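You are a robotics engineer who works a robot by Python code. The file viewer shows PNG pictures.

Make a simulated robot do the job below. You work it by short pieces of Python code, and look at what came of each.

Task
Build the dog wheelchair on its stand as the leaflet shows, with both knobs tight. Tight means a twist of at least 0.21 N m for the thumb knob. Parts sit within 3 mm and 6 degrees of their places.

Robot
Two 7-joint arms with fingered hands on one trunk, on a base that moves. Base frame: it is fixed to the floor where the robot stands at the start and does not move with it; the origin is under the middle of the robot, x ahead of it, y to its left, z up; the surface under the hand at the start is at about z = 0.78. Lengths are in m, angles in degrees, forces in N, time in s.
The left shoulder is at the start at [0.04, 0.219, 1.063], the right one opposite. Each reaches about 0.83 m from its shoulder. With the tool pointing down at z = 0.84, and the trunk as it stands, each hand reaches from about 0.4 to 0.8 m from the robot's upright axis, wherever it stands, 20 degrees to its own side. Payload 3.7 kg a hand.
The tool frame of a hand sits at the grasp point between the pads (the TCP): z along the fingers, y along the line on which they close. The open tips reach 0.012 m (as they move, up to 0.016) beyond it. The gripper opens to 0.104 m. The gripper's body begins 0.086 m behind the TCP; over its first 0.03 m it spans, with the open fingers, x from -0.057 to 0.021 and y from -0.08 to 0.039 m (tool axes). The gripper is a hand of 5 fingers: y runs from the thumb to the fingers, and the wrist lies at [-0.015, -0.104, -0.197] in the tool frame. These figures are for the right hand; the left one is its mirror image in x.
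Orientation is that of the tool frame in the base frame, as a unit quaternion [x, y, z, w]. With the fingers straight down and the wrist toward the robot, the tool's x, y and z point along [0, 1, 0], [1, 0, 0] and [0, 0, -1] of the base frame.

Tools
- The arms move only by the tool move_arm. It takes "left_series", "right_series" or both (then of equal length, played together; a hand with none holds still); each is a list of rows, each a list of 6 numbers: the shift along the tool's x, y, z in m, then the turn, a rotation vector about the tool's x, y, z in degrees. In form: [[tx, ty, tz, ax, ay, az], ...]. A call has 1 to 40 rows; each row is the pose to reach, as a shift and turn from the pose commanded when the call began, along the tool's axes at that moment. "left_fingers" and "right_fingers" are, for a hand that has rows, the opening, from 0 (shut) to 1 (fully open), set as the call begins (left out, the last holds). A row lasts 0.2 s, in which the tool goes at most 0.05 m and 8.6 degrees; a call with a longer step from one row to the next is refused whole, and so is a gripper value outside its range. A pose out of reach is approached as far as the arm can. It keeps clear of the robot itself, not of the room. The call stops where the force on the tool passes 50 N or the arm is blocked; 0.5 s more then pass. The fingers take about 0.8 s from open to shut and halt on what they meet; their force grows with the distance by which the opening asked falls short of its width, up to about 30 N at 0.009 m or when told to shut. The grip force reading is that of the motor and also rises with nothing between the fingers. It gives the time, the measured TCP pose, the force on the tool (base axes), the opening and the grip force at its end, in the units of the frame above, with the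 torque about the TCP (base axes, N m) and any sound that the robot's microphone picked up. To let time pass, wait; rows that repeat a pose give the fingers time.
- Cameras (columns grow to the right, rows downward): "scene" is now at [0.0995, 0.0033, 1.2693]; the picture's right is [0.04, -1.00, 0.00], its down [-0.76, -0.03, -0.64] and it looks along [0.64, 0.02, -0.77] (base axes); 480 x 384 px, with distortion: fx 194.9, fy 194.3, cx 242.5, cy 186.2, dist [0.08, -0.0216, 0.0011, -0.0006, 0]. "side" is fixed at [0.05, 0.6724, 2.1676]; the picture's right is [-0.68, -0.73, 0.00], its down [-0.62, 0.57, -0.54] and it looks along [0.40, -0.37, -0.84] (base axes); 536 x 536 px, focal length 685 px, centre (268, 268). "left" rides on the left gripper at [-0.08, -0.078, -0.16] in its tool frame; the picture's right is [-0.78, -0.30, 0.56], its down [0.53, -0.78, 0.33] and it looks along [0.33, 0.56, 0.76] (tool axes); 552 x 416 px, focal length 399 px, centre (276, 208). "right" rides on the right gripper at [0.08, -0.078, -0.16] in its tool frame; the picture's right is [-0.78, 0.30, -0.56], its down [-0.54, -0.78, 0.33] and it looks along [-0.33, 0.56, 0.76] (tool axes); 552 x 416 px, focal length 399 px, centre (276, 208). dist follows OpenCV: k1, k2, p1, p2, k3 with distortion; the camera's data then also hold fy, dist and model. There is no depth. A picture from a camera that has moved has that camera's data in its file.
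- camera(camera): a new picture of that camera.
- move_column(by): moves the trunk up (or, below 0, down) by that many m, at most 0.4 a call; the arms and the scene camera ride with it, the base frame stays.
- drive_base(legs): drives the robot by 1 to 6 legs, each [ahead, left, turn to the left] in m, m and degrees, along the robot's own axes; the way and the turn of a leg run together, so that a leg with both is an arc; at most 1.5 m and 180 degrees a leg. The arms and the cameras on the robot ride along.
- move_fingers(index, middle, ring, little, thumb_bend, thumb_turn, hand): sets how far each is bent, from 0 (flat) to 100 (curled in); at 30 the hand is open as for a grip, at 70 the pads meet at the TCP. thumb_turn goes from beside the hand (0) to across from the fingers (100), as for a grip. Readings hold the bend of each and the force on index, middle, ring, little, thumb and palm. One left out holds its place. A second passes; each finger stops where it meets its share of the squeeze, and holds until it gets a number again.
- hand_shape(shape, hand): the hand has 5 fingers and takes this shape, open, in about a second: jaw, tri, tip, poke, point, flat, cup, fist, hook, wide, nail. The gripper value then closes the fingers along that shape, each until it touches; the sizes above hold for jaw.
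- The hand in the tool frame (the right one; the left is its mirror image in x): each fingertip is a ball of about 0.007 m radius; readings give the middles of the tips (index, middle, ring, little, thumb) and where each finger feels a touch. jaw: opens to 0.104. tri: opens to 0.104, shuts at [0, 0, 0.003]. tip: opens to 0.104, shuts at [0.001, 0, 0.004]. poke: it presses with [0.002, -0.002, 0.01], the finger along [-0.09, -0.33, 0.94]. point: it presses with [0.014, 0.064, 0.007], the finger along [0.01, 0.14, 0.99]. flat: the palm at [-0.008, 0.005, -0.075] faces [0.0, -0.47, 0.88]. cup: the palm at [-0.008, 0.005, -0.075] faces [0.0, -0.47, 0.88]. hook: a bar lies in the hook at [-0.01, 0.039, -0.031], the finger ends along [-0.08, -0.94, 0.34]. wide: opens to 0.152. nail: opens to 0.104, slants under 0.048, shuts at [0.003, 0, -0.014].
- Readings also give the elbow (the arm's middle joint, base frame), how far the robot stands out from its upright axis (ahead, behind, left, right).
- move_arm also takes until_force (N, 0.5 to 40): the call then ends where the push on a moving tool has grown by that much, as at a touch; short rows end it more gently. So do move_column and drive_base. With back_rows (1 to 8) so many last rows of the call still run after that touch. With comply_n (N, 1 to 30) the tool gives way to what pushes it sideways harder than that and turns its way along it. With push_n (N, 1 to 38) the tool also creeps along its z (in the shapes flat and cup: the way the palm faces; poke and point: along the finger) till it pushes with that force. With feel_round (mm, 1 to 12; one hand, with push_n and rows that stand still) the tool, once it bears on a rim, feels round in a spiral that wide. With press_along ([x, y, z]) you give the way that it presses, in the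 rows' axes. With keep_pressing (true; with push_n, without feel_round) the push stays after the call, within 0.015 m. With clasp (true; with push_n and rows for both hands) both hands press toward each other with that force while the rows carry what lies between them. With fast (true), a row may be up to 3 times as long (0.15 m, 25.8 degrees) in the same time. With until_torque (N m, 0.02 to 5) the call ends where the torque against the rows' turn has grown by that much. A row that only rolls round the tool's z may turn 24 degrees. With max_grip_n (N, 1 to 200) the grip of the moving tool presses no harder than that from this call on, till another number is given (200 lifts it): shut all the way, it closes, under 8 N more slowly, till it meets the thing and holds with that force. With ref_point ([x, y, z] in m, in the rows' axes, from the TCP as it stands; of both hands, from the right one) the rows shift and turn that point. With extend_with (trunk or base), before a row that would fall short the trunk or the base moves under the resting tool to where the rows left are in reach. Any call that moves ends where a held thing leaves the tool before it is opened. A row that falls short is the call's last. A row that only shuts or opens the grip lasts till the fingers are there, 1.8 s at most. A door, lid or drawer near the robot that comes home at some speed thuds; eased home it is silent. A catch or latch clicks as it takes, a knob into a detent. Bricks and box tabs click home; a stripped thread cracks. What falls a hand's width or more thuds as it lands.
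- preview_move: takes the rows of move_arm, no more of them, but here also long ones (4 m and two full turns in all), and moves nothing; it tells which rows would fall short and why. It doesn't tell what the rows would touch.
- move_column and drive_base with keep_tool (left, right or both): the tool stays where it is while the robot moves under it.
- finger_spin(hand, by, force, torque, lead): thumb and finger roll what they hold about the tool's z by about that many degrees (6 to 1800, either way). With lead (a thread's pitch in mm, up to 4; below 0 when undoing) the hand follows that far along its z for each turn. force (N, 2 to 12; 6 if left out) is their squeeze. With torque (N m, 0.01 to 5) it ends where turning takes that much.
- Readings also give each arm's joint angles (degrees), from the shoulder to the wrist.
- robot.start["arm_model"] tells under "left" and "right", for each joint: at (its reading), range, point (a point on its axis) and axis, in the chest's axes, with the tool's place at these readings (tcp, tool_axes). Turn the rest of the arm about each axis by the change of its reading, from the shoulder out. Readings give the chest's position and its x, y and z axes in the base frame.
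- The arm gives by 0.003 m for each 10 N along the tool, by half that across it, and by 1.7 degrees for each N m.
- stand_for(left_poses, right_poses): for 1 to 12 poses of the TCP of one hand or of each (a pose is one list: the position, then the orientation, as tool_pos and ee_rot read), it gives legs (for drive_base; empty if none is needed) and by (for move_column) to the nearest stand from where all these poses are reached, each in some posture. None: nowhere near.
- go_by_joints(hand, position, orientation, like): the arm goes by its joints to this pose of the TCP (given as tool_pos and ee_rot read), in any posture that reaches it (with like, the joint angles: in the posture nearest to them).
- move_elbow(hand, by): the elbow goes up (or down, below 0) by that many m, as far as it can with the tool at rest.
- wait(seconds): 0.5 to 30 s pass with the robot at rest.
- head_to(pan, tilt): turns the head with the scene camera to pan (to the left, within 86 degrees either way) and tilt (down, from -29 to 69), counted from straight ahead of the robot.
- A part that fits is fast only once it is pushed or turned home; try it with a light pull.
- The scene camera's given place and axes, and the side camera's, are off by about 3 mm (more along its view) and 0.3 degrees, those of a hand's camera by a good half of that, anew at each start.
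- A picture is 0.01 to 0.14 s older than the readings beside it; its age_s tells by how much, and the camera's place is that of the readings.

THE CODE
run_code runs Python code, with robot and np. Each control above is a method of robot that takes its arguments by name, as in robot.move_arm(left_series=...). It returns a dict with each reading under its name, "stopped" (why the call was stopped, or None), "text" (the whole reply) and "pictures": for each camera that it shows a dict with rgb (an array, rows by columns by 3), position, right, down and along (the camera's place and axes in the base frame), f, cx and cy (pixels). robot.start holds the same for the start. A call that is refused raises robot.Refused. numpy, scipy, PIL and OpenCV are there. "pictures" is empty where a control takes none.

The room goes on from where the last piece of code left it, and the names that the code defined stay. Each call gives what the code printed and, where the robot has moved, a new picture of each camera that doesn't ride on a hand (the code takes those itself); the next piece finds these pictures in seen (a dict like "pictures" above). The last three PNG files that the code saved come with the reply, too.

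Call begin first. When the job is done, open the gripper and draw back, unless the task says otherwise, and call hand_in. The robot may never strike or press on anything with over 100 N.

Request:
begin()

```text
The code runs in /workdir/runs/start0.
t: 0.0
left_tool_pos: [0.5108, 0.2692, 1.1155]
left_ee_rot: [0.708, 0.707, -0.001, 0.0]
left_force: [-0.9, -0.8, 0.7]
left_moment: [0.01, -0.03, -0.04]
left_finger_gap: 0.1035
left_grip_force: 0.0
left_shape: jaw
left_bend: [30.0, 30.0, 30.0, 30.0, 30.0, 97.0]
left_finger forces: [0.0, 0.0, 0.0, 0.0, 0.1, 0.0]
left_fingertips: [[-0.0062, 0.0579, 0.0031], [0.0104, 0.0587, 0.0039], [0.0281, 0.0605, -0.0001], [0.0434, 0.0567, -0.0191], [0.0001, -0.0588, 0.0025]]
left_joint angles: [90.4, 40.7, -37.4, 93.3, 61.7, -115.3, 33.3]
left_elbow: [0.2899, 0.4172, 1.0778]
right_tool_pos: [0.452, -0.1714, 1.0771]
right_ee_rot: [0.707, 0.707, -0.001, -0.001]
right_force: [-0.7, 0.2, 0.0]
right_moment: [-0.01, 0.03, -0.01]
right_finger_gap: 0.1037
right_grip_force: 0.1
right_shape: jaw
right_bend: [30.0, 30.0, 30.0, 30.0, 30.0, 97.0]
right_finger forces: [0.1, 0.1, 0.0, 0.1, 0.0, 0.0]
right_fingertips: [[0.0067, 0.0581, 0.003], [-0.0114, 0.0587, 0.0041], [-0.028, 0.0586, -0.0001], [-0.0433, 0.0565, -0.0194], [0.0004, -0.0586, 0.0018]]
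right_joint angles: [92.9, 39.1, -48.5, 112.3, 71.0, -115.3, 59.3]
right_elbow: [0.2943, -0.4092, 1.0906]
trunk travel left (down, up): [-0.3, 0.171]
robot x, y, heading: [-0.0002, 0.0058, -0.1]
stands out: [0.588, 0.398, 0.496, 0.484]
chest position: [0.002, -0.0004, 1.0607]
chest axes: [[1.0, 0.0, -0.0019], [0.0, 1.0, -0.0003], [0.0019, 0.0003, 1.0]]
head pan, tilt: [2.2, 49.8]
at 0 s; pictures: scene, side
```

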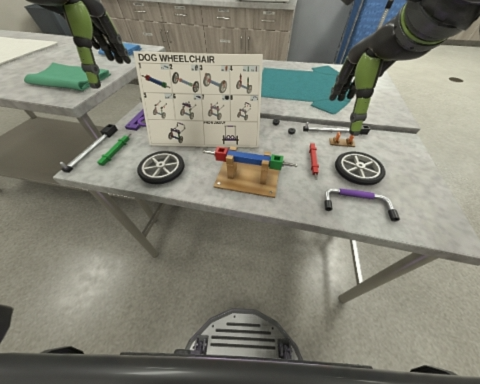

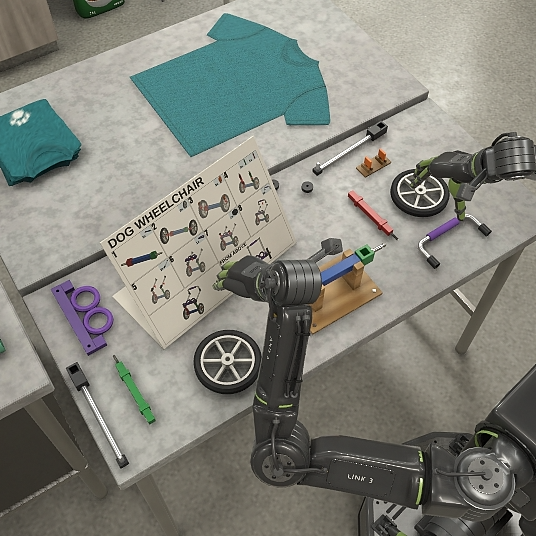

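```python
import numpy as np, cv2
from PIL import Image
print(robot.start.keys())
def save(img,name,scale=1,crop=None):
    a=img['rgb'] if isinstance(img,dict) else img
    if crop: a=a[crop[1]:crop[3],crop[0]:crop[2]]
    if scale!=1: a=cv2.resize(a,None,fx=scale,fy=scale,interpolation=cv2.INTER_CUBIC)
    Image.fromarray(a).save(name)
r=robot.camera(camera='left'); print(r.keys()); L=r['pictures']['left']; print({k:v for k,v in L.items() if k!='rgb'})
r=robot.camera(camera='right'); R=r['pictures']['right']
save(L,'l.png',2); save(R,'r.png',2)
S=robot.start['pictures']['scene']
print({k:v for k,v in S.items() if k!='rgb'})
save(S,'s.png',3,(40,30,440,240))
print(robot.start['arm_model'])
```

```text
dict_keys(['stopped', 'text', 't', 'left_tool_pos', 'left_ee_rot', 'left_force', 'left_moment', 'left_finger_gap', 'left_grip_force', 'left_shape', 'left_bend', 'left_finger forces', 'left_fingertips', 'left_joint angles', 'left_elbow', 'right_tool_pos', 'right_ee_rot', 'right_force', 'right_moment', 'right_finger_gap', 'right_grip_force', 'right_shape', 'right_bend', 'right_finger forces', 'right_fingertips', 'right_joint angles', 'right_elbow', 'trunk travel left (down, up)', 'robot x, y, heading', 'stands out', 'chest position', 'chest axes', 'head pan, tilt', 'pictures', 'arm_model'])
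dict_keys(['stopped', 'text', 'taken', 'pictures'])
{'position': array([0.4341, 0.1897, 1.2764]), 'right': array([-0.2977, -0.7755, -0.5566]), 'down': array([-0.7773,  0.5354, -0.3303]), 'along': array([ 0.5542,  0.3343, -0.7623]), 'f': 399.1, 'cx': 276.0, 'cy': 208.0, 'age_s': 0.035}
{'position': array([0.0995, 0.0033, 1.2693]), 'right': array([ 3.830e-02, -9.993e-01,  2.000e-04]), 'down': array([-0.7649, -0.0294, -0.6434]), 'along': array([ 0.643 ,  0.0245, -0.7655]), 'f': 194.9, 'cx': 242.5, 'cy': 186.2, 'fy': 194.3, 'dist': array([ 0.08  , -0.0216,  0.0011, -0.0006,  0.    ]), 'model': 'radial', 'age_s': 0.044}
{'left': {'at': [90.42, 40.7, -37.37, 93.3, 61.72, -115.28, 33.33], 'range': [[-66.0, 170.0], [-23.0, 147.0], [-147.0, 147.0], [2.0, 144.0], [-164.0, 164.0], [-115.0, 115.0], [-172.0, 172.0]], 'point': [[0.038, 0.1503, 0.0007], [0.038, 0.2188, 0.0007], [0.1101, 0.2809, 0.0014], [0.2862, 0.4165, 0.019], [0.334, 0.3824, 0.0947], [0.4025, 0.2834, 0.2533], [0.4357, 0.2834, 0.2094]], 'axis': [[0.0, -1.0, -0.0003], [-0.0093, -0.0003, 1.0], [-0.7581, -0.6521, -0.0072], [0.5239, -0.6024, -0.6023], [-0.3441, 0.4971, -0.7965], [-0.4379, -0.8354, -0.3322], [-0.6041, -0.0002, 0.7969]], 'slides': [False, False, False, False, False, False, False], 'tcp': [0.5075, 0.2685, 0.0563], 'tool_axes': [[0.0, 1.0, 0.0003], [1.0, 0.0, 0.0028], [0.0028, 0.0003, -1.0]]}, 'right': {'at': [92.93, 39.14, -48.52, 112.31, 70.95, -115.27, 59.25], 'range': [[-66.0, 170.0], [-23.0, 147.0], [-147.0, 147.0], [2.0, 144.0], [-164.0, 164.0], [-115.0, 115.0], [-172.0, 172.0]], 'point': [[0.038, -0.1509, 0.0006], [0.038, -0.2194, 0.0006], [0.1117, -0.2795, 0.0045], [0.2924, -0.408, 0.0273], [0.3204, -0.3425, 0.0913], [0.3423, -0.1878, 0.2147], [0.3756, -0.1878, 0.1709]], 'axis': [[0.0, -1.0, -0.0003],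 [0.053, 0.0003, -0.9986], [0.7745, -0.6312, 0.0409], [-0.4572, -0.5139, 0.7259], [0.1104, 0.777, 0.6197], [0.685, -0.5112, 0.519], [0.6041, 0.0004, -0.7969]], 'slides': [False, False, False, False, False, False, False], 'tcp': [0.4474, -0.1727, 0.0178], 'tool_axes': [[-0.0003, 1.0, 0.0003], [1.0, 0.0003, 0.0029], [0.0029, 0.0003, -1.0]]}}
at 0 s; pictures: l.png, r.png, s.png
```

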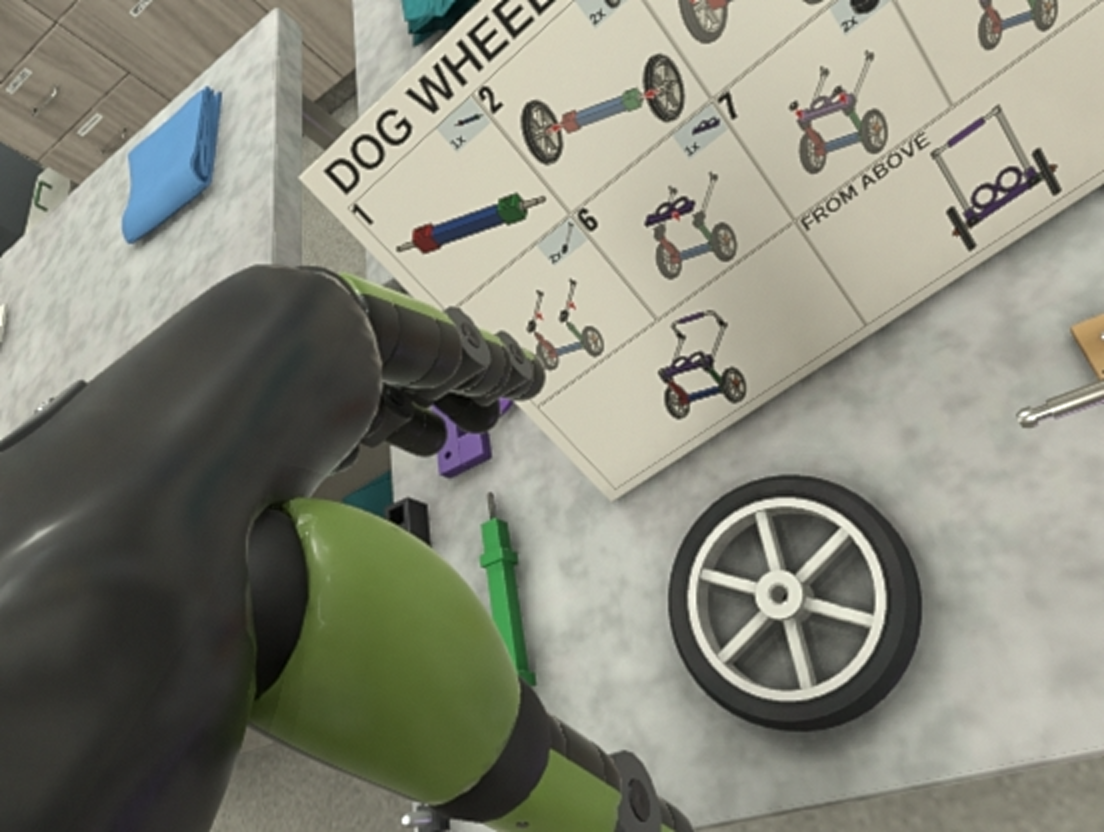

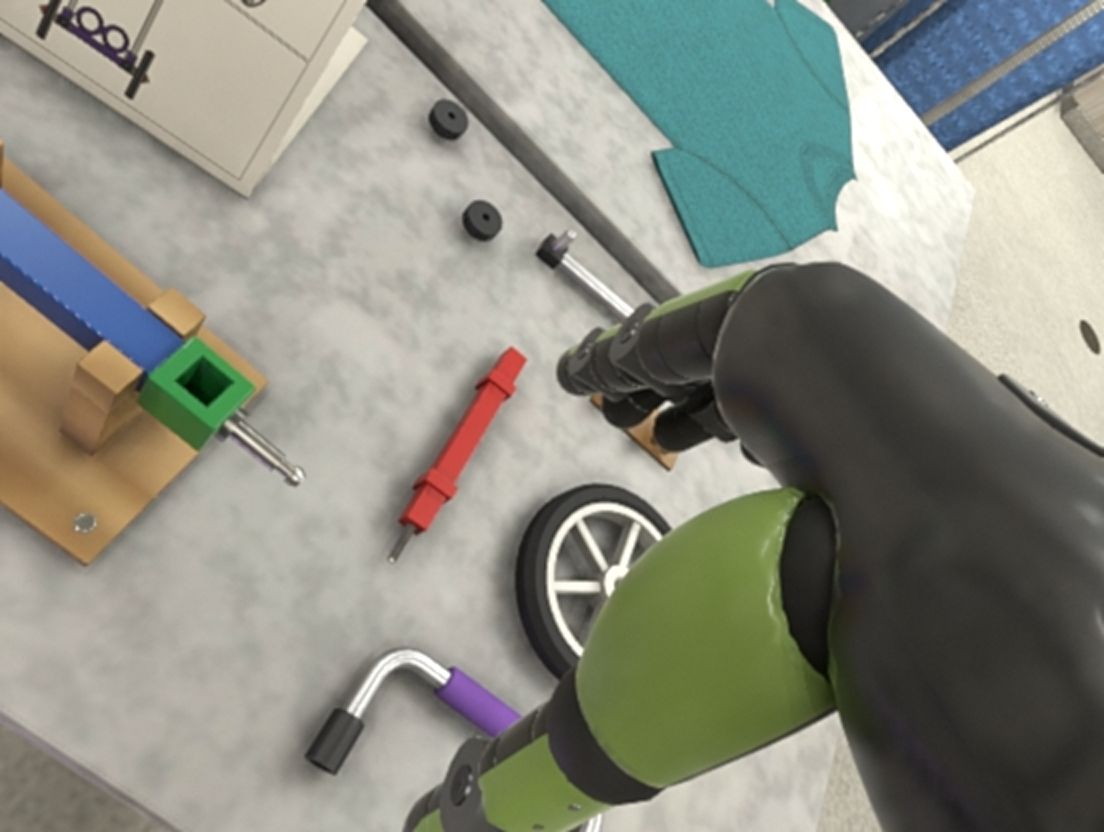

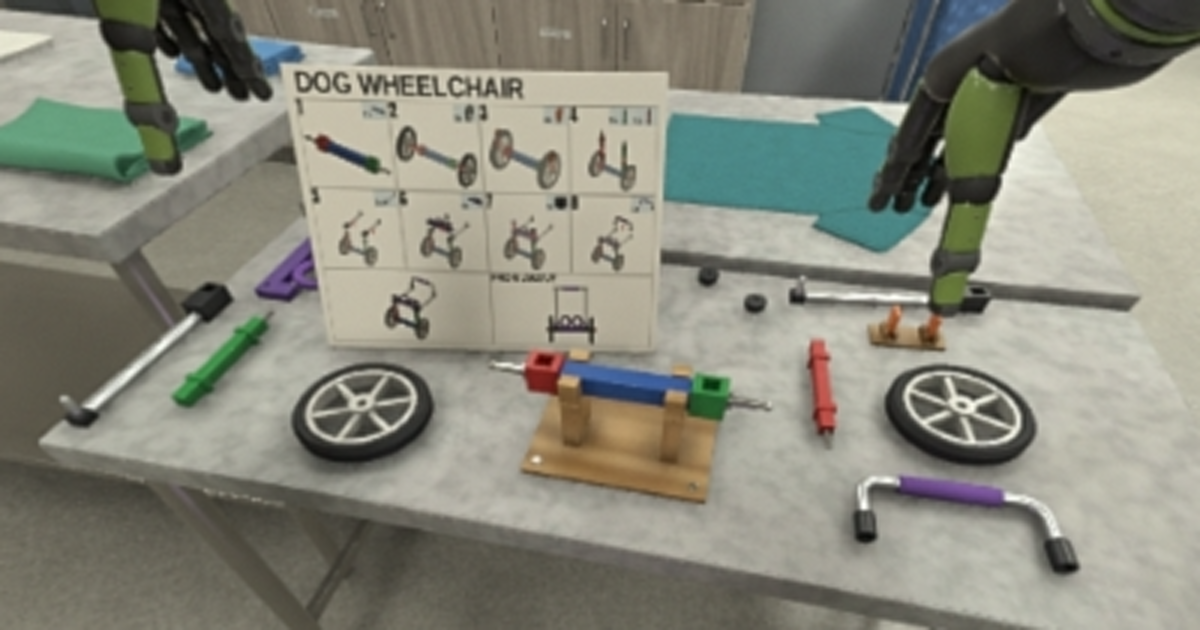

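```python
from scipy.spatial.transform import Rotation as Rot
import time
np.set_printoptions(precision=4,suppress=True,linewidth=160)
def ray(P,u,v):
    if 'dist' in P and P['dist'] is not None:
        K=np.array([[P['f'],0,P['cx']],[0,P.get('fy',P['f']),P['cy']],[0,0,1]])
        x,y=cv2.undistortPoints(np.array([[[u,v]]],float),K,np.array(P['dist']))[0,0]
    else:
        x,y=(u-P['cx'])/P['f'],(v-P['cy'])/P['f']
    d=np.array(P['along'])+x*np.array(P['right'])+y*np.array(P['down'])
    return np.array(P['position']),d/np.linalg.norm(d)
def onz(P,u,v,z):
    o,d=ray(P,u,v); return o+d*(z-o[2])/d[2]
def onplane(P,u,v,p0,n):
    o,d=ray(P,u,v); return o+d*np.dot(np.array(p0)-o,n)/np.dot(d,n)
def proj(P,X):
    X=np.atleast_2d(X)-np.array(P['position'])
    c=np.stack([X@P['right'],X@P['down'],X@P['along']],1)
    if 'dist' in P and P['dist'] is not None:
        K=np.array([[P['f'],0,P['cx']],[0,P.get('fy',P['f']),P['cy']],[0,0,1]])
        return cv2.projectPoints(c,np.zeros(3),np.zeros(3),K,np.array(P['dist']))[0][:,0]
    return np.stack([P['cx']+P['f']*c[:,0]/c[:,2],P['cy']+P['f']*c[:,1]/c[:,2]],1)
def tri(obs):
    A=np.zeros((3,3));b=np.zeros(3);rs=[]
    for P,u,v in obs:
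        o,d=ray(P,u,v);M=np.eye(3)-np.outer(d,d);A+=M;b+=M@o;rs.append((o,M))
    X=np.linalg.solve(A,b)
    return X,np.array([np.linalg.norm(M@(X-o)) for o,M in rs])
SD=robot.start['pictures']['side']
for n,(u,v) in dict(leafBL=(149,145),leafBR=(258,147),wheelL=(161,166),wheelR=(360,166),standFL=(215,186),standFR=(276,195),knob1=(276,122),knob2=(291,131),tabFL=(55,177)).items():
    print(n,onz(S,u,v,0.78))
print(tri([(S,134,52),(SD,100,241)]))
print(tri([(S,263,54),(SD,254,136)]))
print(tri([(S,149,145),(SD,165,349)]))
print(tri([(S,161,164),(SD,227,359),(L,389,297)]))
print(robot.start['text'][:300])
```

```text
leafBL [0.707  0.3911 0.78  ]
leafBR [ 0.7149 -0.0343  0.78  ]
wheelL [0.5932 0.3107 0.78  ]
wheelR [ 0.6193 -0.3886  0.78  ]
standFL [0.5079 0.109  0.78  ]
standFR [ 0.4783 -0.088   0.78  ]
knob1 [ 0.8932 -0.1167  0.78  ]
knob2 [ 0.8261 -0.1755  0.78  ]
tabFL [0.5269 0.6271 0.78  ]
(array([0.8527, 0.3858, 1.0435]), array([0.0018, 0.0018]))
(array([ 0.8552, -0.0337,  1.0452]), array([0.0017, 0.0017]))
(array([0.697 , 0.3842, 0.7886]), array([0.0005, 0.0005]))
(array([0.5788, 0.3013, 0.8017]), array([0.0023, 0.0017, 0.0029]))
t: 0.0
left_tool_pos: [0.5108, 0.2692, 1.1155]
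left_ee_rot: [0.708, 0.707, -0.001, 0.0]
left_force: [-0.9, -0.8, 0.7]
left_moment: [0.01, -0.03, -0.04]
left_finger_gap: 0.1035
left_grip_force: 0.0
left_shape: jaw
left_bend: [30.0, 30.0, 30.0, 30.0, 30.0, 97.0]
left_finger forces: [0.0, 0.0, 0.0, 0.0
at 0 s; pictures: none, as the robot has not moved
```

```python
ST={'r':robot.start}
def upd(r):
    if 'left_tool_pos' in r: ST['r']=r
    return r
def pose(h):
    r=ST['r']; return np.array(r[h+'_tool_pos']),Rot.from_quat(r[h+'_ee_rot']).as_matrix()
def rep(h=None,r=None):
    r=r or ST['r']
    for k in ([h] if h else ['left','right']):
        print(k,'pos',np.array(r[k+'_tool_pos']),'q',r[k+'_ee_rot'],'F',r[k+'_force'],'M',r[k+'_moment'],'gap',r[k+'_finger_gap'],'grip',r[k+'_grip_force'],'ff',r[k+'_finger forces'],'J',r[k+'_joint angles'])
    if r.get('stopped'): print('STOPPED',r['stopped'])
def extra(r):
    keys=('t:','left_','right_','trunk travel','robot x','stands out','chest','head pan')
    o=[l for l in r['text'].split('\n') if not l.startswith(keys)]
    if o: print('>>',' | '.join(o))
def rows_to(p0,R0,wps,step=0.04,astep=7.5):
    rows=[];pp,RR=p0,R0
    for p,R in wps:
        p=np.array(p,float); R=RR if R is None else R
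        rv=Rot.from_matrix(RR.T@R).as_rotvec()
        n=max(1,int(np.ceil(max(np.linalg.norm(p-pp)/step,np.degrees(np.linalg.norm(rv))/astep))))
        for i in range(1,n+1):
            s=i/n; pi=pp+(p-pp)*s; Ri=RR@Rot.from_rotvec(rv*s).as_matrix()
            rows.append(list(R0.T@(pi-p0))+list(np.degrees(Rot.from_matrix(R0.T@Ri).as_rotvec())))
        pp,RR=p,R
    return [[float(x) for x in r] for r in rows]
def goto(h,p,R=None,via=(),step=0.04,astep=7.5,fingers=None,quiet=False,hold=0,**kw):
    p0,R0=pose(h)
    rows=rows_to(p0,R0,list(via)+[(p,R)],step,astep)
    rows+= [rows[-1]]*hold
    assert len(rows)<=40,len(rows)
    a={h+'_series':rows}
    if fingers is not None: a[h+'_fingers']=float(fingers)
    r=upd(robot.move_arm(**a,**kw))
    if not quiet: rep(h); extra(r)
    return r
def prev(h,p,R=None,via=()):
    p0,R0=pose(h)
    rows=rows_to(p0,R0,list(via)+[(p,R)],0.1,20)
    r=robot.preview_move(**{h+'_series':rows}); print(r['text']); return r
def cam(n):
    return robot.camera(camera=n)['pictures'][n]
RD=np.array([[0,1,0],[1,0,0],[0,0,-1.]])  # columns x,y,z
def rot(ax,deg):
    v={'x':[1,0,0],'y':[0,1,0],'z':[0,0,1]}[ax] if isinstance(ax,str) else ax
    v=np.array(v,float); return Rot.from_rotvec(v/np.linalg.norm(v)*np.radians(deg)).as_matrix()
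CAMT={}
for h,P in (('left',L),('right',R)):
    p0,R0=pose(h)
    CAMT[h]=(R0.T@(P['position']-p0),R0.T@np.stack([P['right'],P['down'],P['along']],1))
print(CAMT)
def lookpose(h,Rt,target,dist,px=None):
    if px is None: px=(400,170) if h=='left' else (152,170)
    c,M=CAMT[h]; d=np.array([(px[0]-276)/399,(px[1]-208)/399,1]); d/=np.linalg.norm(d)
    dw=Rt@M@d
    return np.array(target)-dw*dist-Rt@c
LF0=np.array([0.697,0.386,0.786]); LFu=np.array([0,-0.42,0]); LFv=np.array([0.156,0,0.258])
LFn=np.cross(LFu,LFv); LFn/=np.linalg.norm(LFn); print(LFn)
Rt=rot('y',-15)@RD
for tu,tv in ((0.25,0.7),(0.75,0.7),(0.25,0.4),(0.75,0.4)):
    p=lookpose('left',Rt,LF0+tu*LFu+tv*LFv,0.27); 
    tip=p+Rt@np.array([0,0.074,0.016])
    print(p,(tip-LF0)@LFn)
```

```text
{'left': (array([-0.0798, -0.0768, -0.1607]), array([[-0.7751,  0.5348,  0.3362],
       [-0.2958, -0.7776,  0.5548],
       [ 0.5581,  0.3306,  0.761 ]])), 'right': (array([ 0.0777, -0.0796, -0.1595]), array([[-0.7756, -0.5355, -0.3343],
       [ 0.2953, -0.7758,  0.5576],
       [-0.5579,  0.3337,  0.7598]]))}
[-0.8557  0.      0.5174]
[0.7288 0.3495 1.0196] 0.030840646375138482
[0.7288 0.1395 1.0196] 0.030840646375138482
[0.682  0.3495 0.9422] 0.03084064637513831
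[0.682  0.1395 0.9422] 0.03084064637513831
at 0 s; pictures: none, as the robot has not moved
```

```python
def rectify(P,O,U,V,w,h):
    uu,vv=np.meshgrid((np.arange(w)+.5)/w,1-(np.arange(h)+.5)/h)
    X=O+uu.reshape(-1,1)*U+vv.reshape(-1,1)*V
    q=proj(P,X).astype(np.float32).reshape(h,w,2)
    return cv2.remap(P['rgb'],q[...,0],q[...,1],cv2.INTER_CUBIC)
p=lookpose('left',Rt,LF0+0.25*LFu+0.65*LFv,0.28)
prev('left',p,Rt)
goto('left',p,Rt)
A1=cam('left')
p=lookpose('left',Rt,LF0+0.7*LFu+0.65*LFv,0.28)
goto('left',p,Rt)
A2=cam('left')
save(rectify(A1,LF0+0.25*LFv,LFu*0.55,LFv*0.72,1155,1085),'a1.png')
save(rectify(A2,LF0+0.25*LFv+0.45*LFu,LFu*0.55,LFv*0.72,1155,1085),'a2.png')
```

```text
every row is in reach
left fingertips at the last pose, as now bent (base frame): [[0.771, 0.343, 1.028], [0.772, 0.36, 1.027], [0.772, 0.377, 1.031], [0.764, 0.392, 1.049], [0.657, 0.349, 0.998]]
left pos [0.7139 0.3495 1.0128] q [0.701, 0.702, 0.09, 0.091] F [0.0, 0.4, 0.4] M [0.03, 0.05, 0.01] gap 0.1037 grip 0.0 ff [0.1, 0.0, 0.1, 0.0, 0.0, 0.0] J [83.5, 36.9, -46.3, 58.0, 51.9, -68.5, 10.8]
>> left joints allow a turn about the tool's z of: [40.0, -80.0]
left pos [0.7149 0.1606 1.0142] q [0.701, 0.701, 0.094, 0.095] F [-0.4, 0.2, -0.3] M [0.0, -0.03, 0.0] gap 0.1037 grip 0.1 ff [0.0, 0.1, 0.0, 0.1, 0.0, 0.0] J [84.3, 21.2, -52.8, 66.0, 38.6, -75.2, 33.4]
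>> left joints allow a turn about the tool's z of: [60.0, -70.0]
at 4 s; pictures: scene, side, a1.png, a2.png
```

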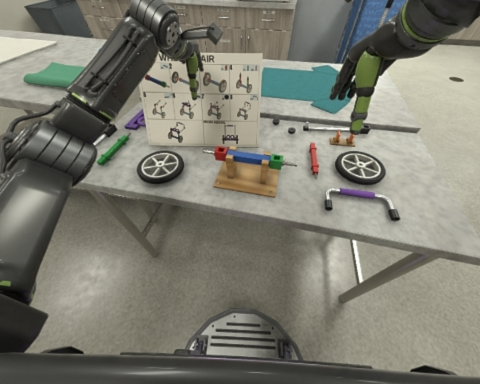

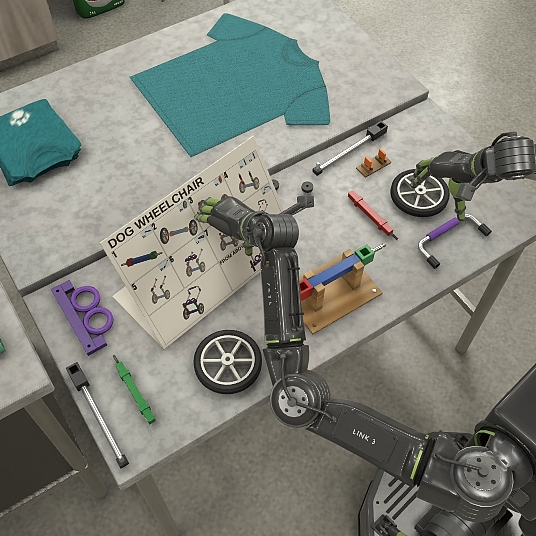

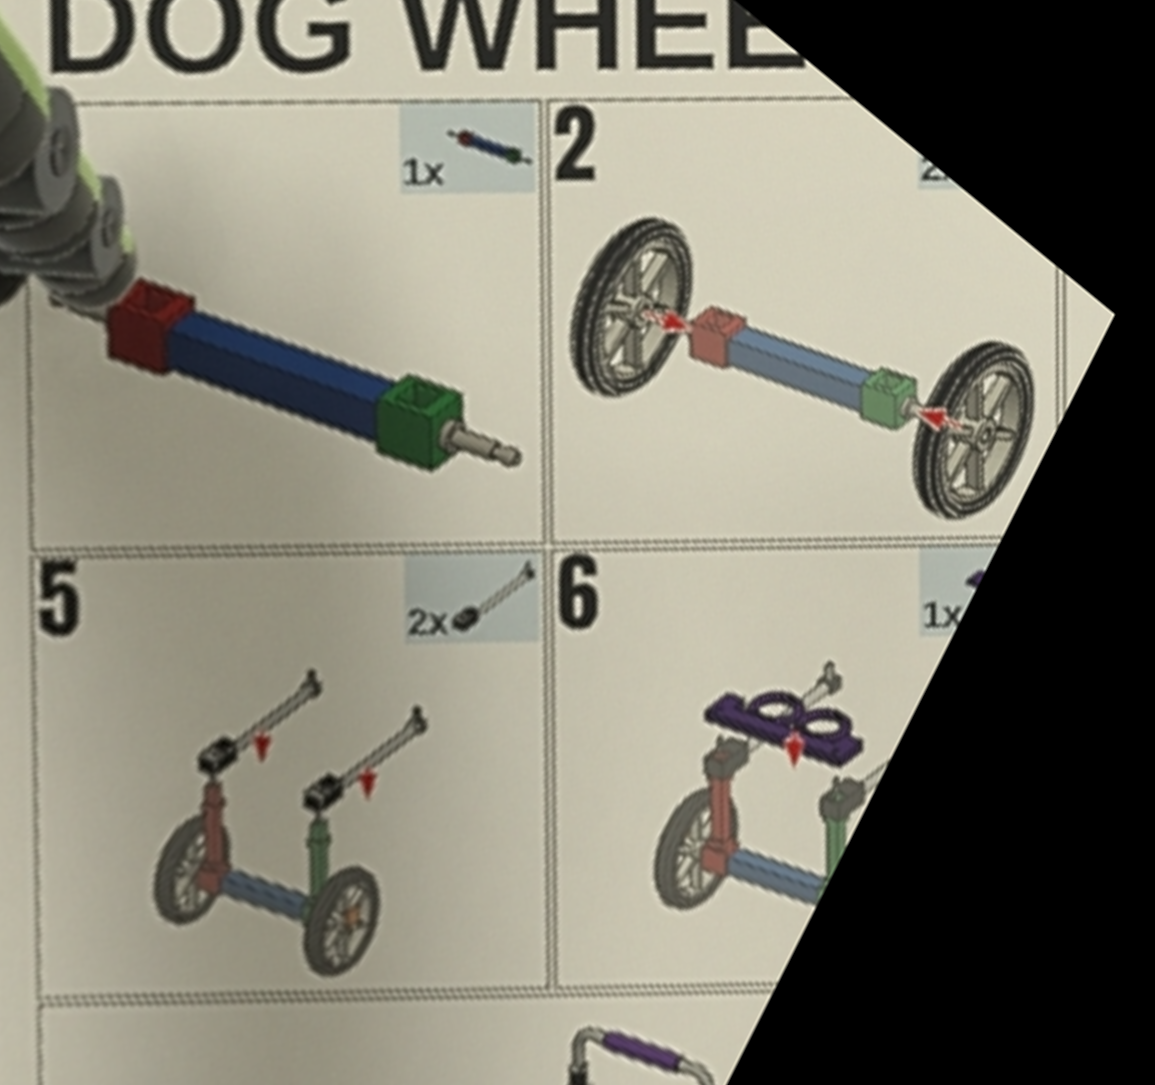

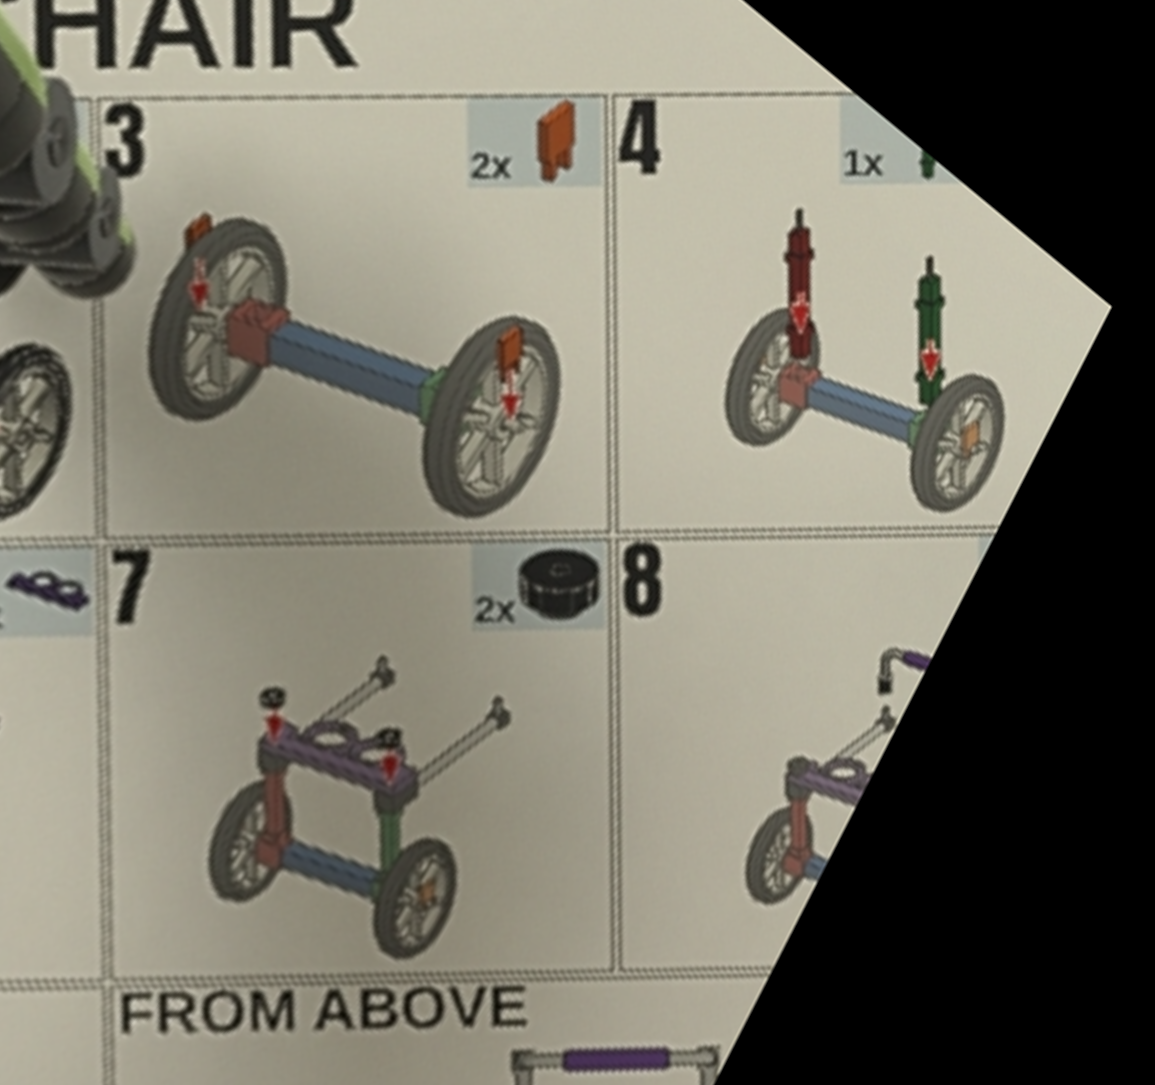

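```python
p=lookpose('left',Rt,LF0+0.88*LFu+0.55*LFv,0.28)
goto('left',p,Rt)
A3=cam('left')
p=lookpose('left',Rt,LF0+0.75*LFu+0.25*LFv,0.29)
print(p)
goto('left',p,Rt)
A4=cam('left')
p=lookpose('left',Rt,LF0+0.27*LFu+0.25*LFv,0.29)
goto('left',p,Rt)
A5=cam('left')
save(rectify(A3,LF0+0.25*LFv+0.7*LFu,LFu*0.32,LFv*0.68,672,1025),'a1.png')
save(rectify(A4,LF0+0.0*LFv+0.55*LFu,LFu*0.4,LFv*0.35,1344,844),'a2.png')
save(rectify(A5,LF0+0.0*LFv+0.05*LFu,LFu*0.4,LFv*0.35,1344,844),'a3.png')
```

```text
left pos [0.6991 0.0842 0.9896] q [0.7, 0.702, 0.092, 0.091] F [-0.6, 0.6, -0.1] M [0.02, -0.01, -0.01] gap 0.1037 grip 0.0 ff [0.1, 0.0, 0.1, 0.0, 0.0, 0.1] J [82.2, 14.1, -55.3, 68.4, 32.8, -78.3, 41.9]
>> left joints allow a turn about the tool's z of: [70.0, -60.0]
[0.6443 0.1386 0.9174]
left pos [0.6418 0.1399 0.9161] q [0.7, 0.702, 0.092, 0.094] F [0.2, 0.1, -0.1] M [0.0, -0.04, -0.01] gap 0.1037 grip 0.0 ff [0.1, 0.1, 0.0, 0.0, 0.0, 0.0] J [68.8, 29.4, -55.3, 92.3, 30.8, -79.0, 48.6]
>> left joints allow a turn about the tool's z of: [110.0, -110.0]
left pos [0.6458 0.3408 0.9188] q [0.704, 0.698, 0.094, 0.088] F [-0.2, 0.2, -0.4] M [-0.02, 0.01, -0.01] gap 0.1037 grip 0.0 ff [0.0, 0.0, 0.0, 0.0, 0.1, 0.1] J [64.8, 51.2, -46.9, 86.1, 49.6, -63.7, 26.0]
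>> left joints allow a turn about the tool's z of: [80.0, -120.0]
at 9 s; pictures: scene, side, a1.png, a2.png, a3.png
```

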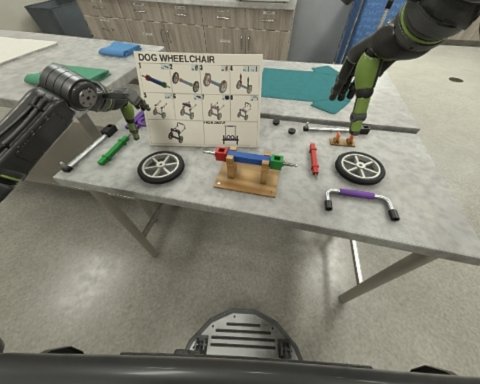

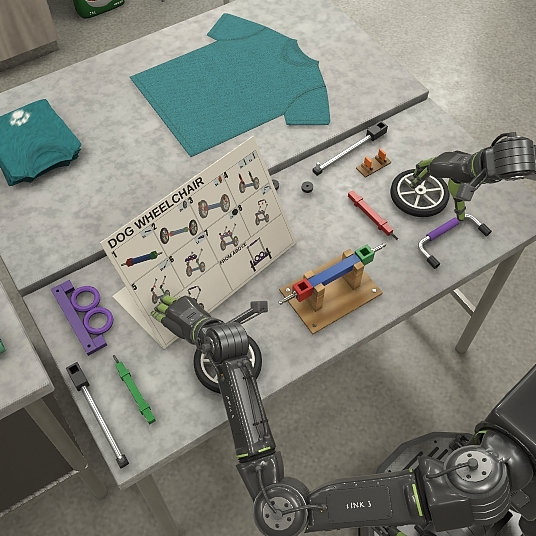

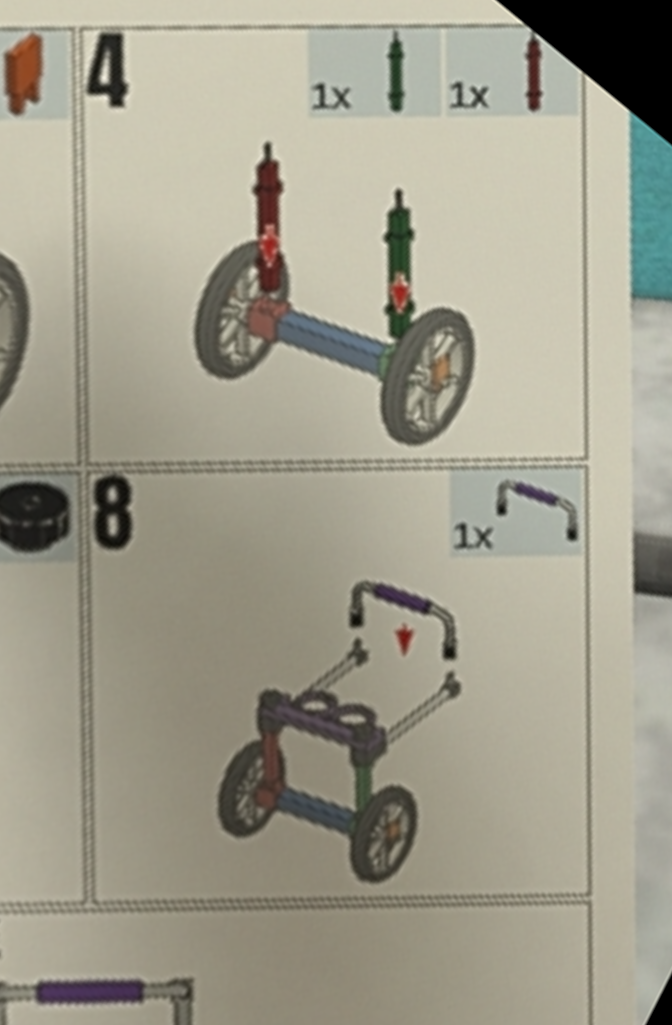

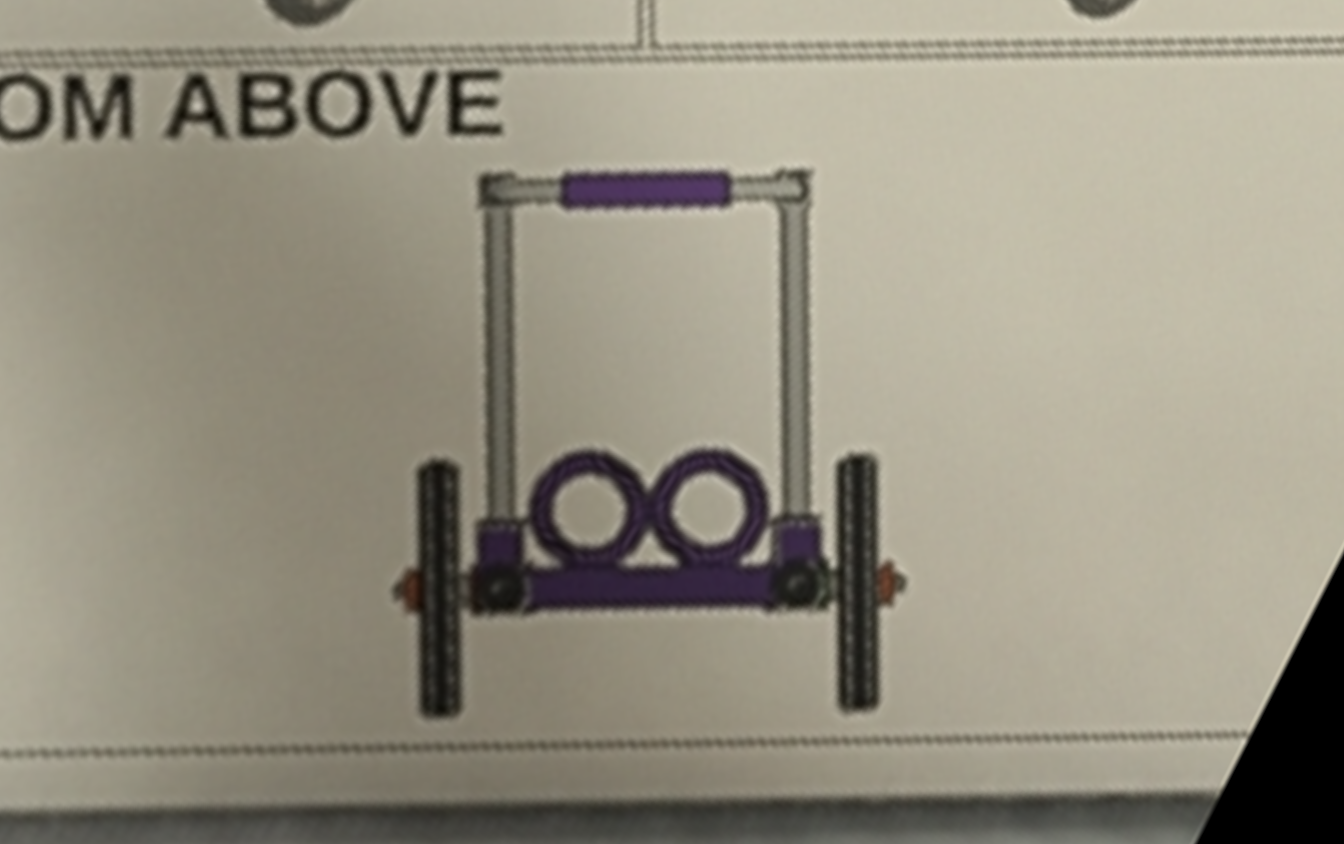

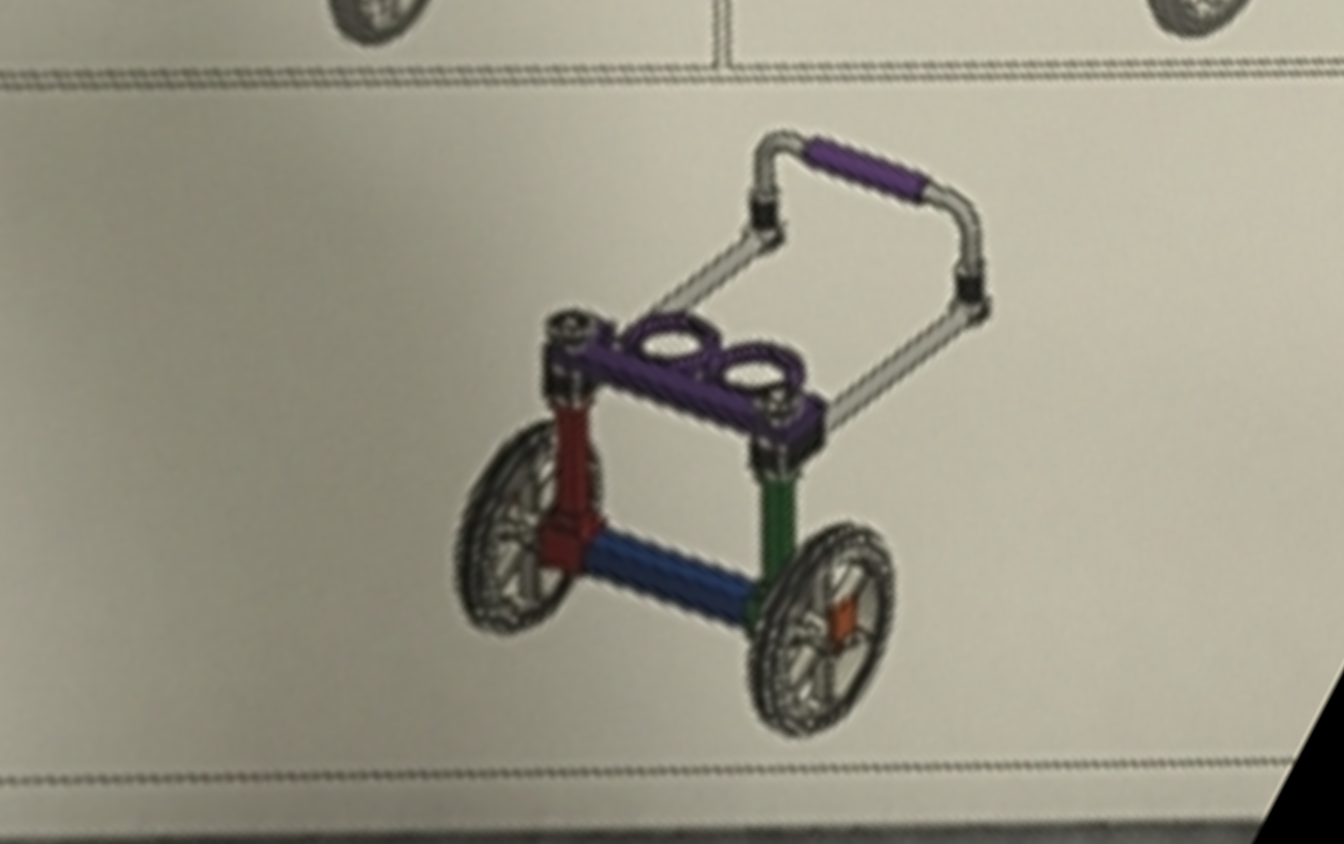

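```python
print(tri([(S,204,152),(SD,280,302),(L,513,208)]))
print(tri([(S,296,165),(SD,385,245),(R,149,239)]))
def snap(h,target,dist,Rt=RD,px=None,**kw):
    p=lookpose(h,Rt,target,dist,px); goto(h,p,Rt,**kw); return cam(h)
goto('left',[0.58,0.3,1.0],RD)
B1=snap('left',[0.55,0.09,0.86],0.27)
save(B1,'a1.png',2)
goto('left',[0.52,0.3,1.0],RD)
B2=snap('right',[0.53,-0.08,0.86],0.27)
save(B2,'a2.png',2)
```

```text
(array([0.5786, 0.1433, 0.863 ]), array([0.0007, 0.002 , 0.0022]))
(array([ 0.5281, -0.1411,  0.8623]), array([0.0021, 0.0025, 0.0027]))
left pos [0.5805 0.2975 0.9995] q [0.707, 0.707, -0.001, 0.002] F [0.2, 0.1, -0.3] M [0.02, 0.0, -0.01] gap 0.1037 grip 0.1 ff [0.0, 0.0, 0.1, 0.0, 0.0, 0.1] J [79.3, 47.2, -47.5, 89.1, 59.7, -92.4, 29.6]
>> left joints allow a turn about the tool's z of: [90.0, -120.0]
left pos [0.4889 0.1559 0.9321] q [0.707, 0.707, 0.001, 0.002] F [-0.7, 0.2, 0.0] M [0.01, -0.04, -0.03] gap 0.1037 grip 0.0 ff [0.1, 0.0, 0.0, 0.1, 0.0, 0.1] J [71.7, 40.6, -53.9, 117.5, 52.2, -101.4, 59.8]
>> left joints allow a turn about the tool's z of: [210.0, -140.0]
left pos [0.5216 0.3013 0.9998] q [0.706, 0.708, 0.001, -0.001] F [0.3, -0.1, 0.2] M [-0.02, 0.0, 0.0] gap 0.1037 grip 0.1 ff [0.0, 0.1, 0.1, 0.0, 0.0, 0.0] J [75.6, 54.9, -43.7, 103.3, 63.8, -96.6, 35.3]
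>> left joints allow a turn about the tool's z of: [110.0, -140.0]
right pos [ 0.4747 -0.1501  0.9355] q [0.707, 0.707, -0.002, 0.0] F [0.5, -0.4, -0.4] M [0.02, 0.02, -0.04] gap 0.1037 grip 0.1 ff [0.0, 0.0, 0.0, 0.0, 0.1, 0.1] J [83.3, 45.0, -68.4, 120.2, 58.8, -94.8, 68.0]
>> right joints allow a turn about the tool's z of: [130.0, -210.0]
at 16 s; pictures: scene, side, a1.png, a2.png
```

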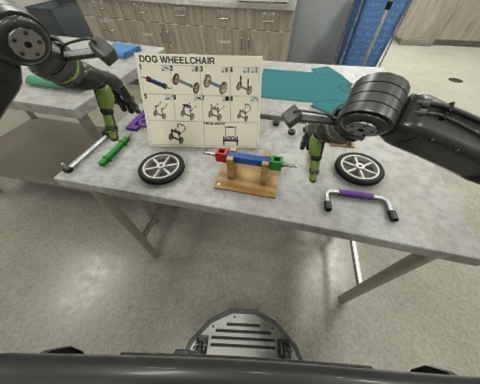

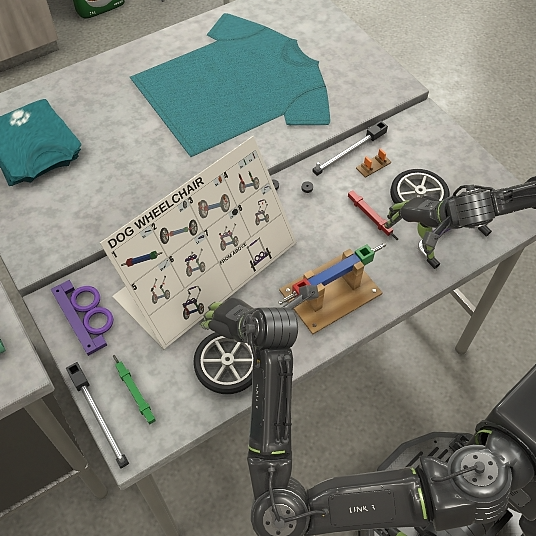

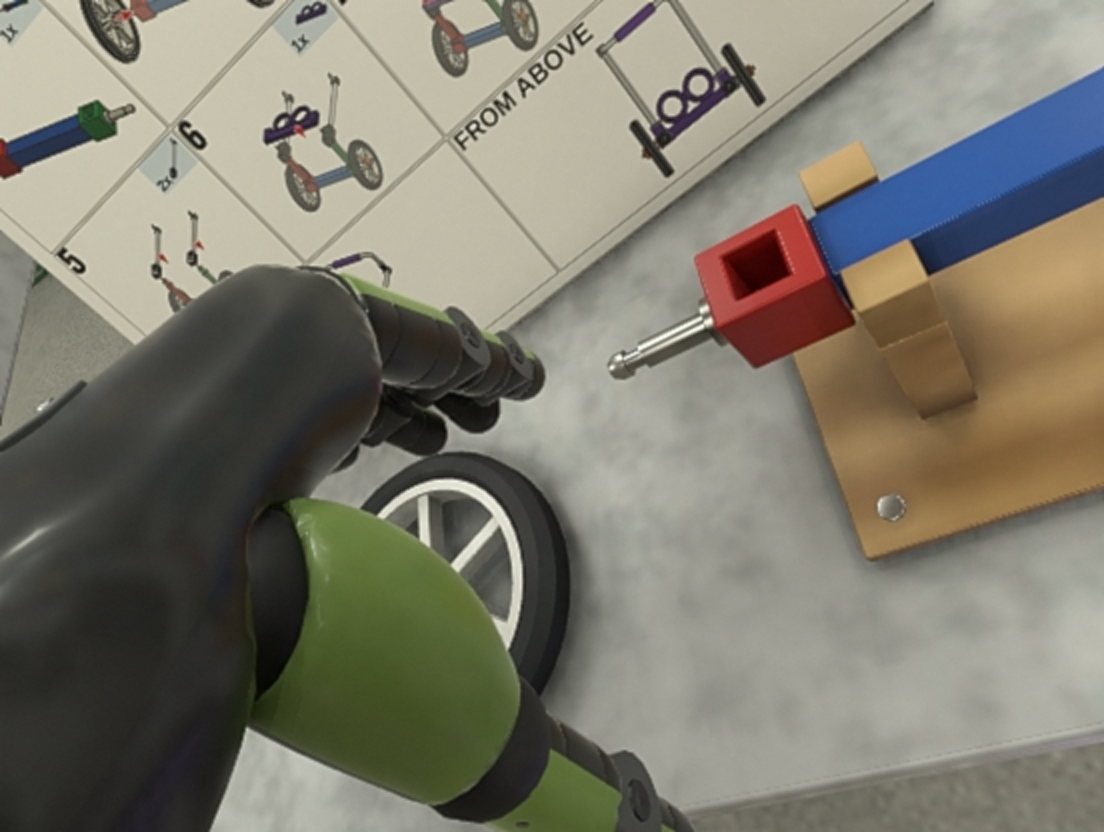

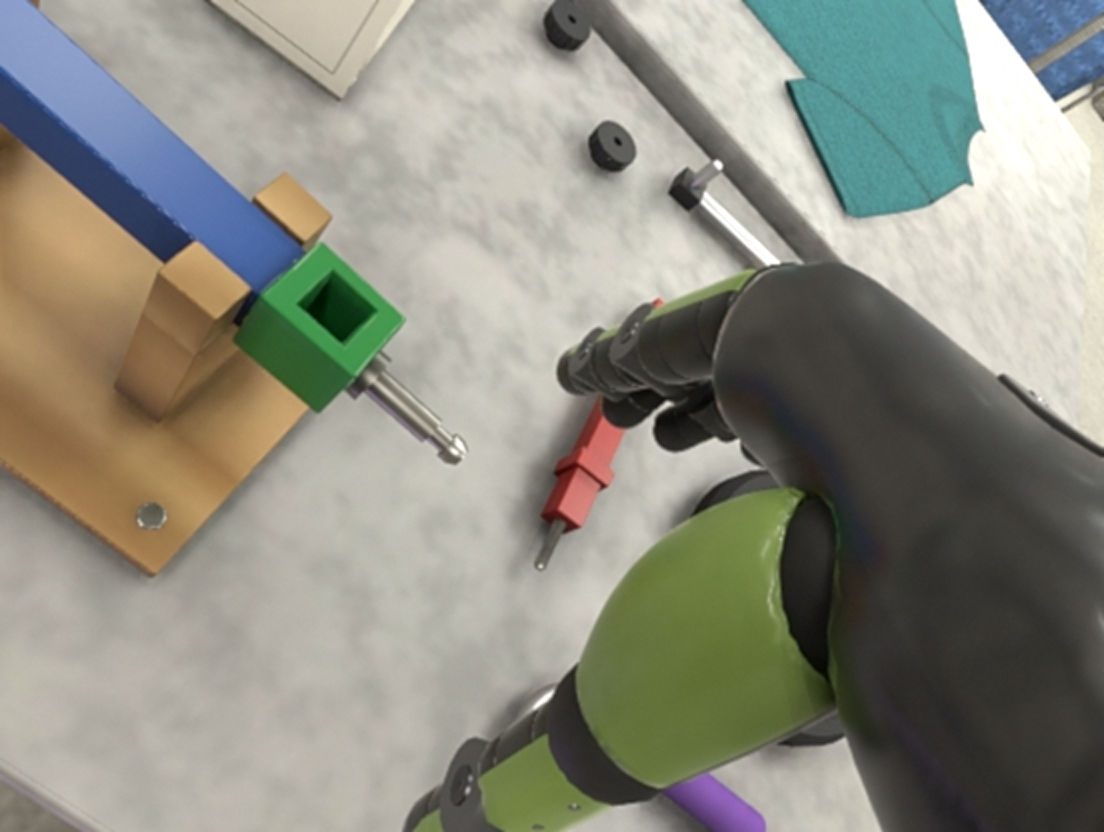

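```python
def zoom(P,u,v,half=40,size=560,marks=None,grid=10):
    s=size/(2*half); u0,v0=u-half,v-half
    M=np.array([[s,0,-u0*s],[0,s,-v0*s]],float)
    a=cv2.warpAffine(P['rgb'],M,(size,size),flags=cv2.INTER_CUBIC).copy()
    for g in range(int(np.ceil(u0/grid))*grid,int(u0+2*half),grid):
        x=int(round((g-u0)*s)); cv2.line(a,(x,0),(x,8),(255,255,0),1); cv2.line(a,(x,size-8),(x,size),(255,255,0),1); cv2.putText(a,str(g),(x-12,20),0,0.38,(255,0,255),1)
    for g in range(int(np.ceil(v0/grid))*grid,int(v0+2*half),grid):
        y=int(round((g-v0)*s)); cv2.line(a,(0,y),(8,y),(255,255,0),1); cv2.line(a,(size-8,y),(size,y),(255,255,0),1); cv2.putText(a,str(g),(10,y+4),0,0.38,(255,0,255),1)
    if marks is not None:
        for m in marks:
            q=(proj(P,m)-[u0,v0])*s
            if len(q)==1: cv2.drawMarker(a,tuple(int(round(t)) for t in q[0]),(255,0,255),cv2.MARKER_CROSS,9,1)
            else: cv2.polylines(a,[np.round(q*16).astype(np.int32)],False,(0,255,255),1,cv2.LINE_AA,4)
    return a
def zoomX(P,X,half=40,**k):
    u,v=proj(P,X)[0]; return zoom(P,int(round(u)),int(round(v)),half,**k)
def mont(ims,name,cols=2):
    while len(ims)%cols: ims=ims+[np.zeros_like(ims[0])]
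    Image.fromarray(np.vstack([np.hstack(ims[i:i+cols]) for i in range(0,len(ims),cols)])).save(name)
C1=snap('right',[0.62,-0.27,0.79],0.30,quiet=True)
C2=snap('right',[0.74,-0.38,0.79],0.30,quiet=True)
C3=snap('right',[0.85,-0.17,0.79],0.33,Rt=rot('y',-15)@RD)
save(C1,'a1.png',2);save(C2,'a2.png',2);save(C3,'a3.png',2)
```

```text
right pos [ 0.7313 -0.2335  0.8876] q [0.701, 0.701, 0.095, 0.093] F [1.4, -0.4, 0.2] M [-0.02, -0.01, -0.02] gap 0.1037 grip 0.2 ff [0.1, 0.0, 0.0, 0.1, 0.0, 0.1] J [78.8, 32.6, -69.8, 64.5, 46.7, -53.4, 36.9]
>> right joints allow a turn about the tool's z of: [70.0, -60.0]
at 23 s; pictures: scene, side, a1.png, a2.png, a3.png
```

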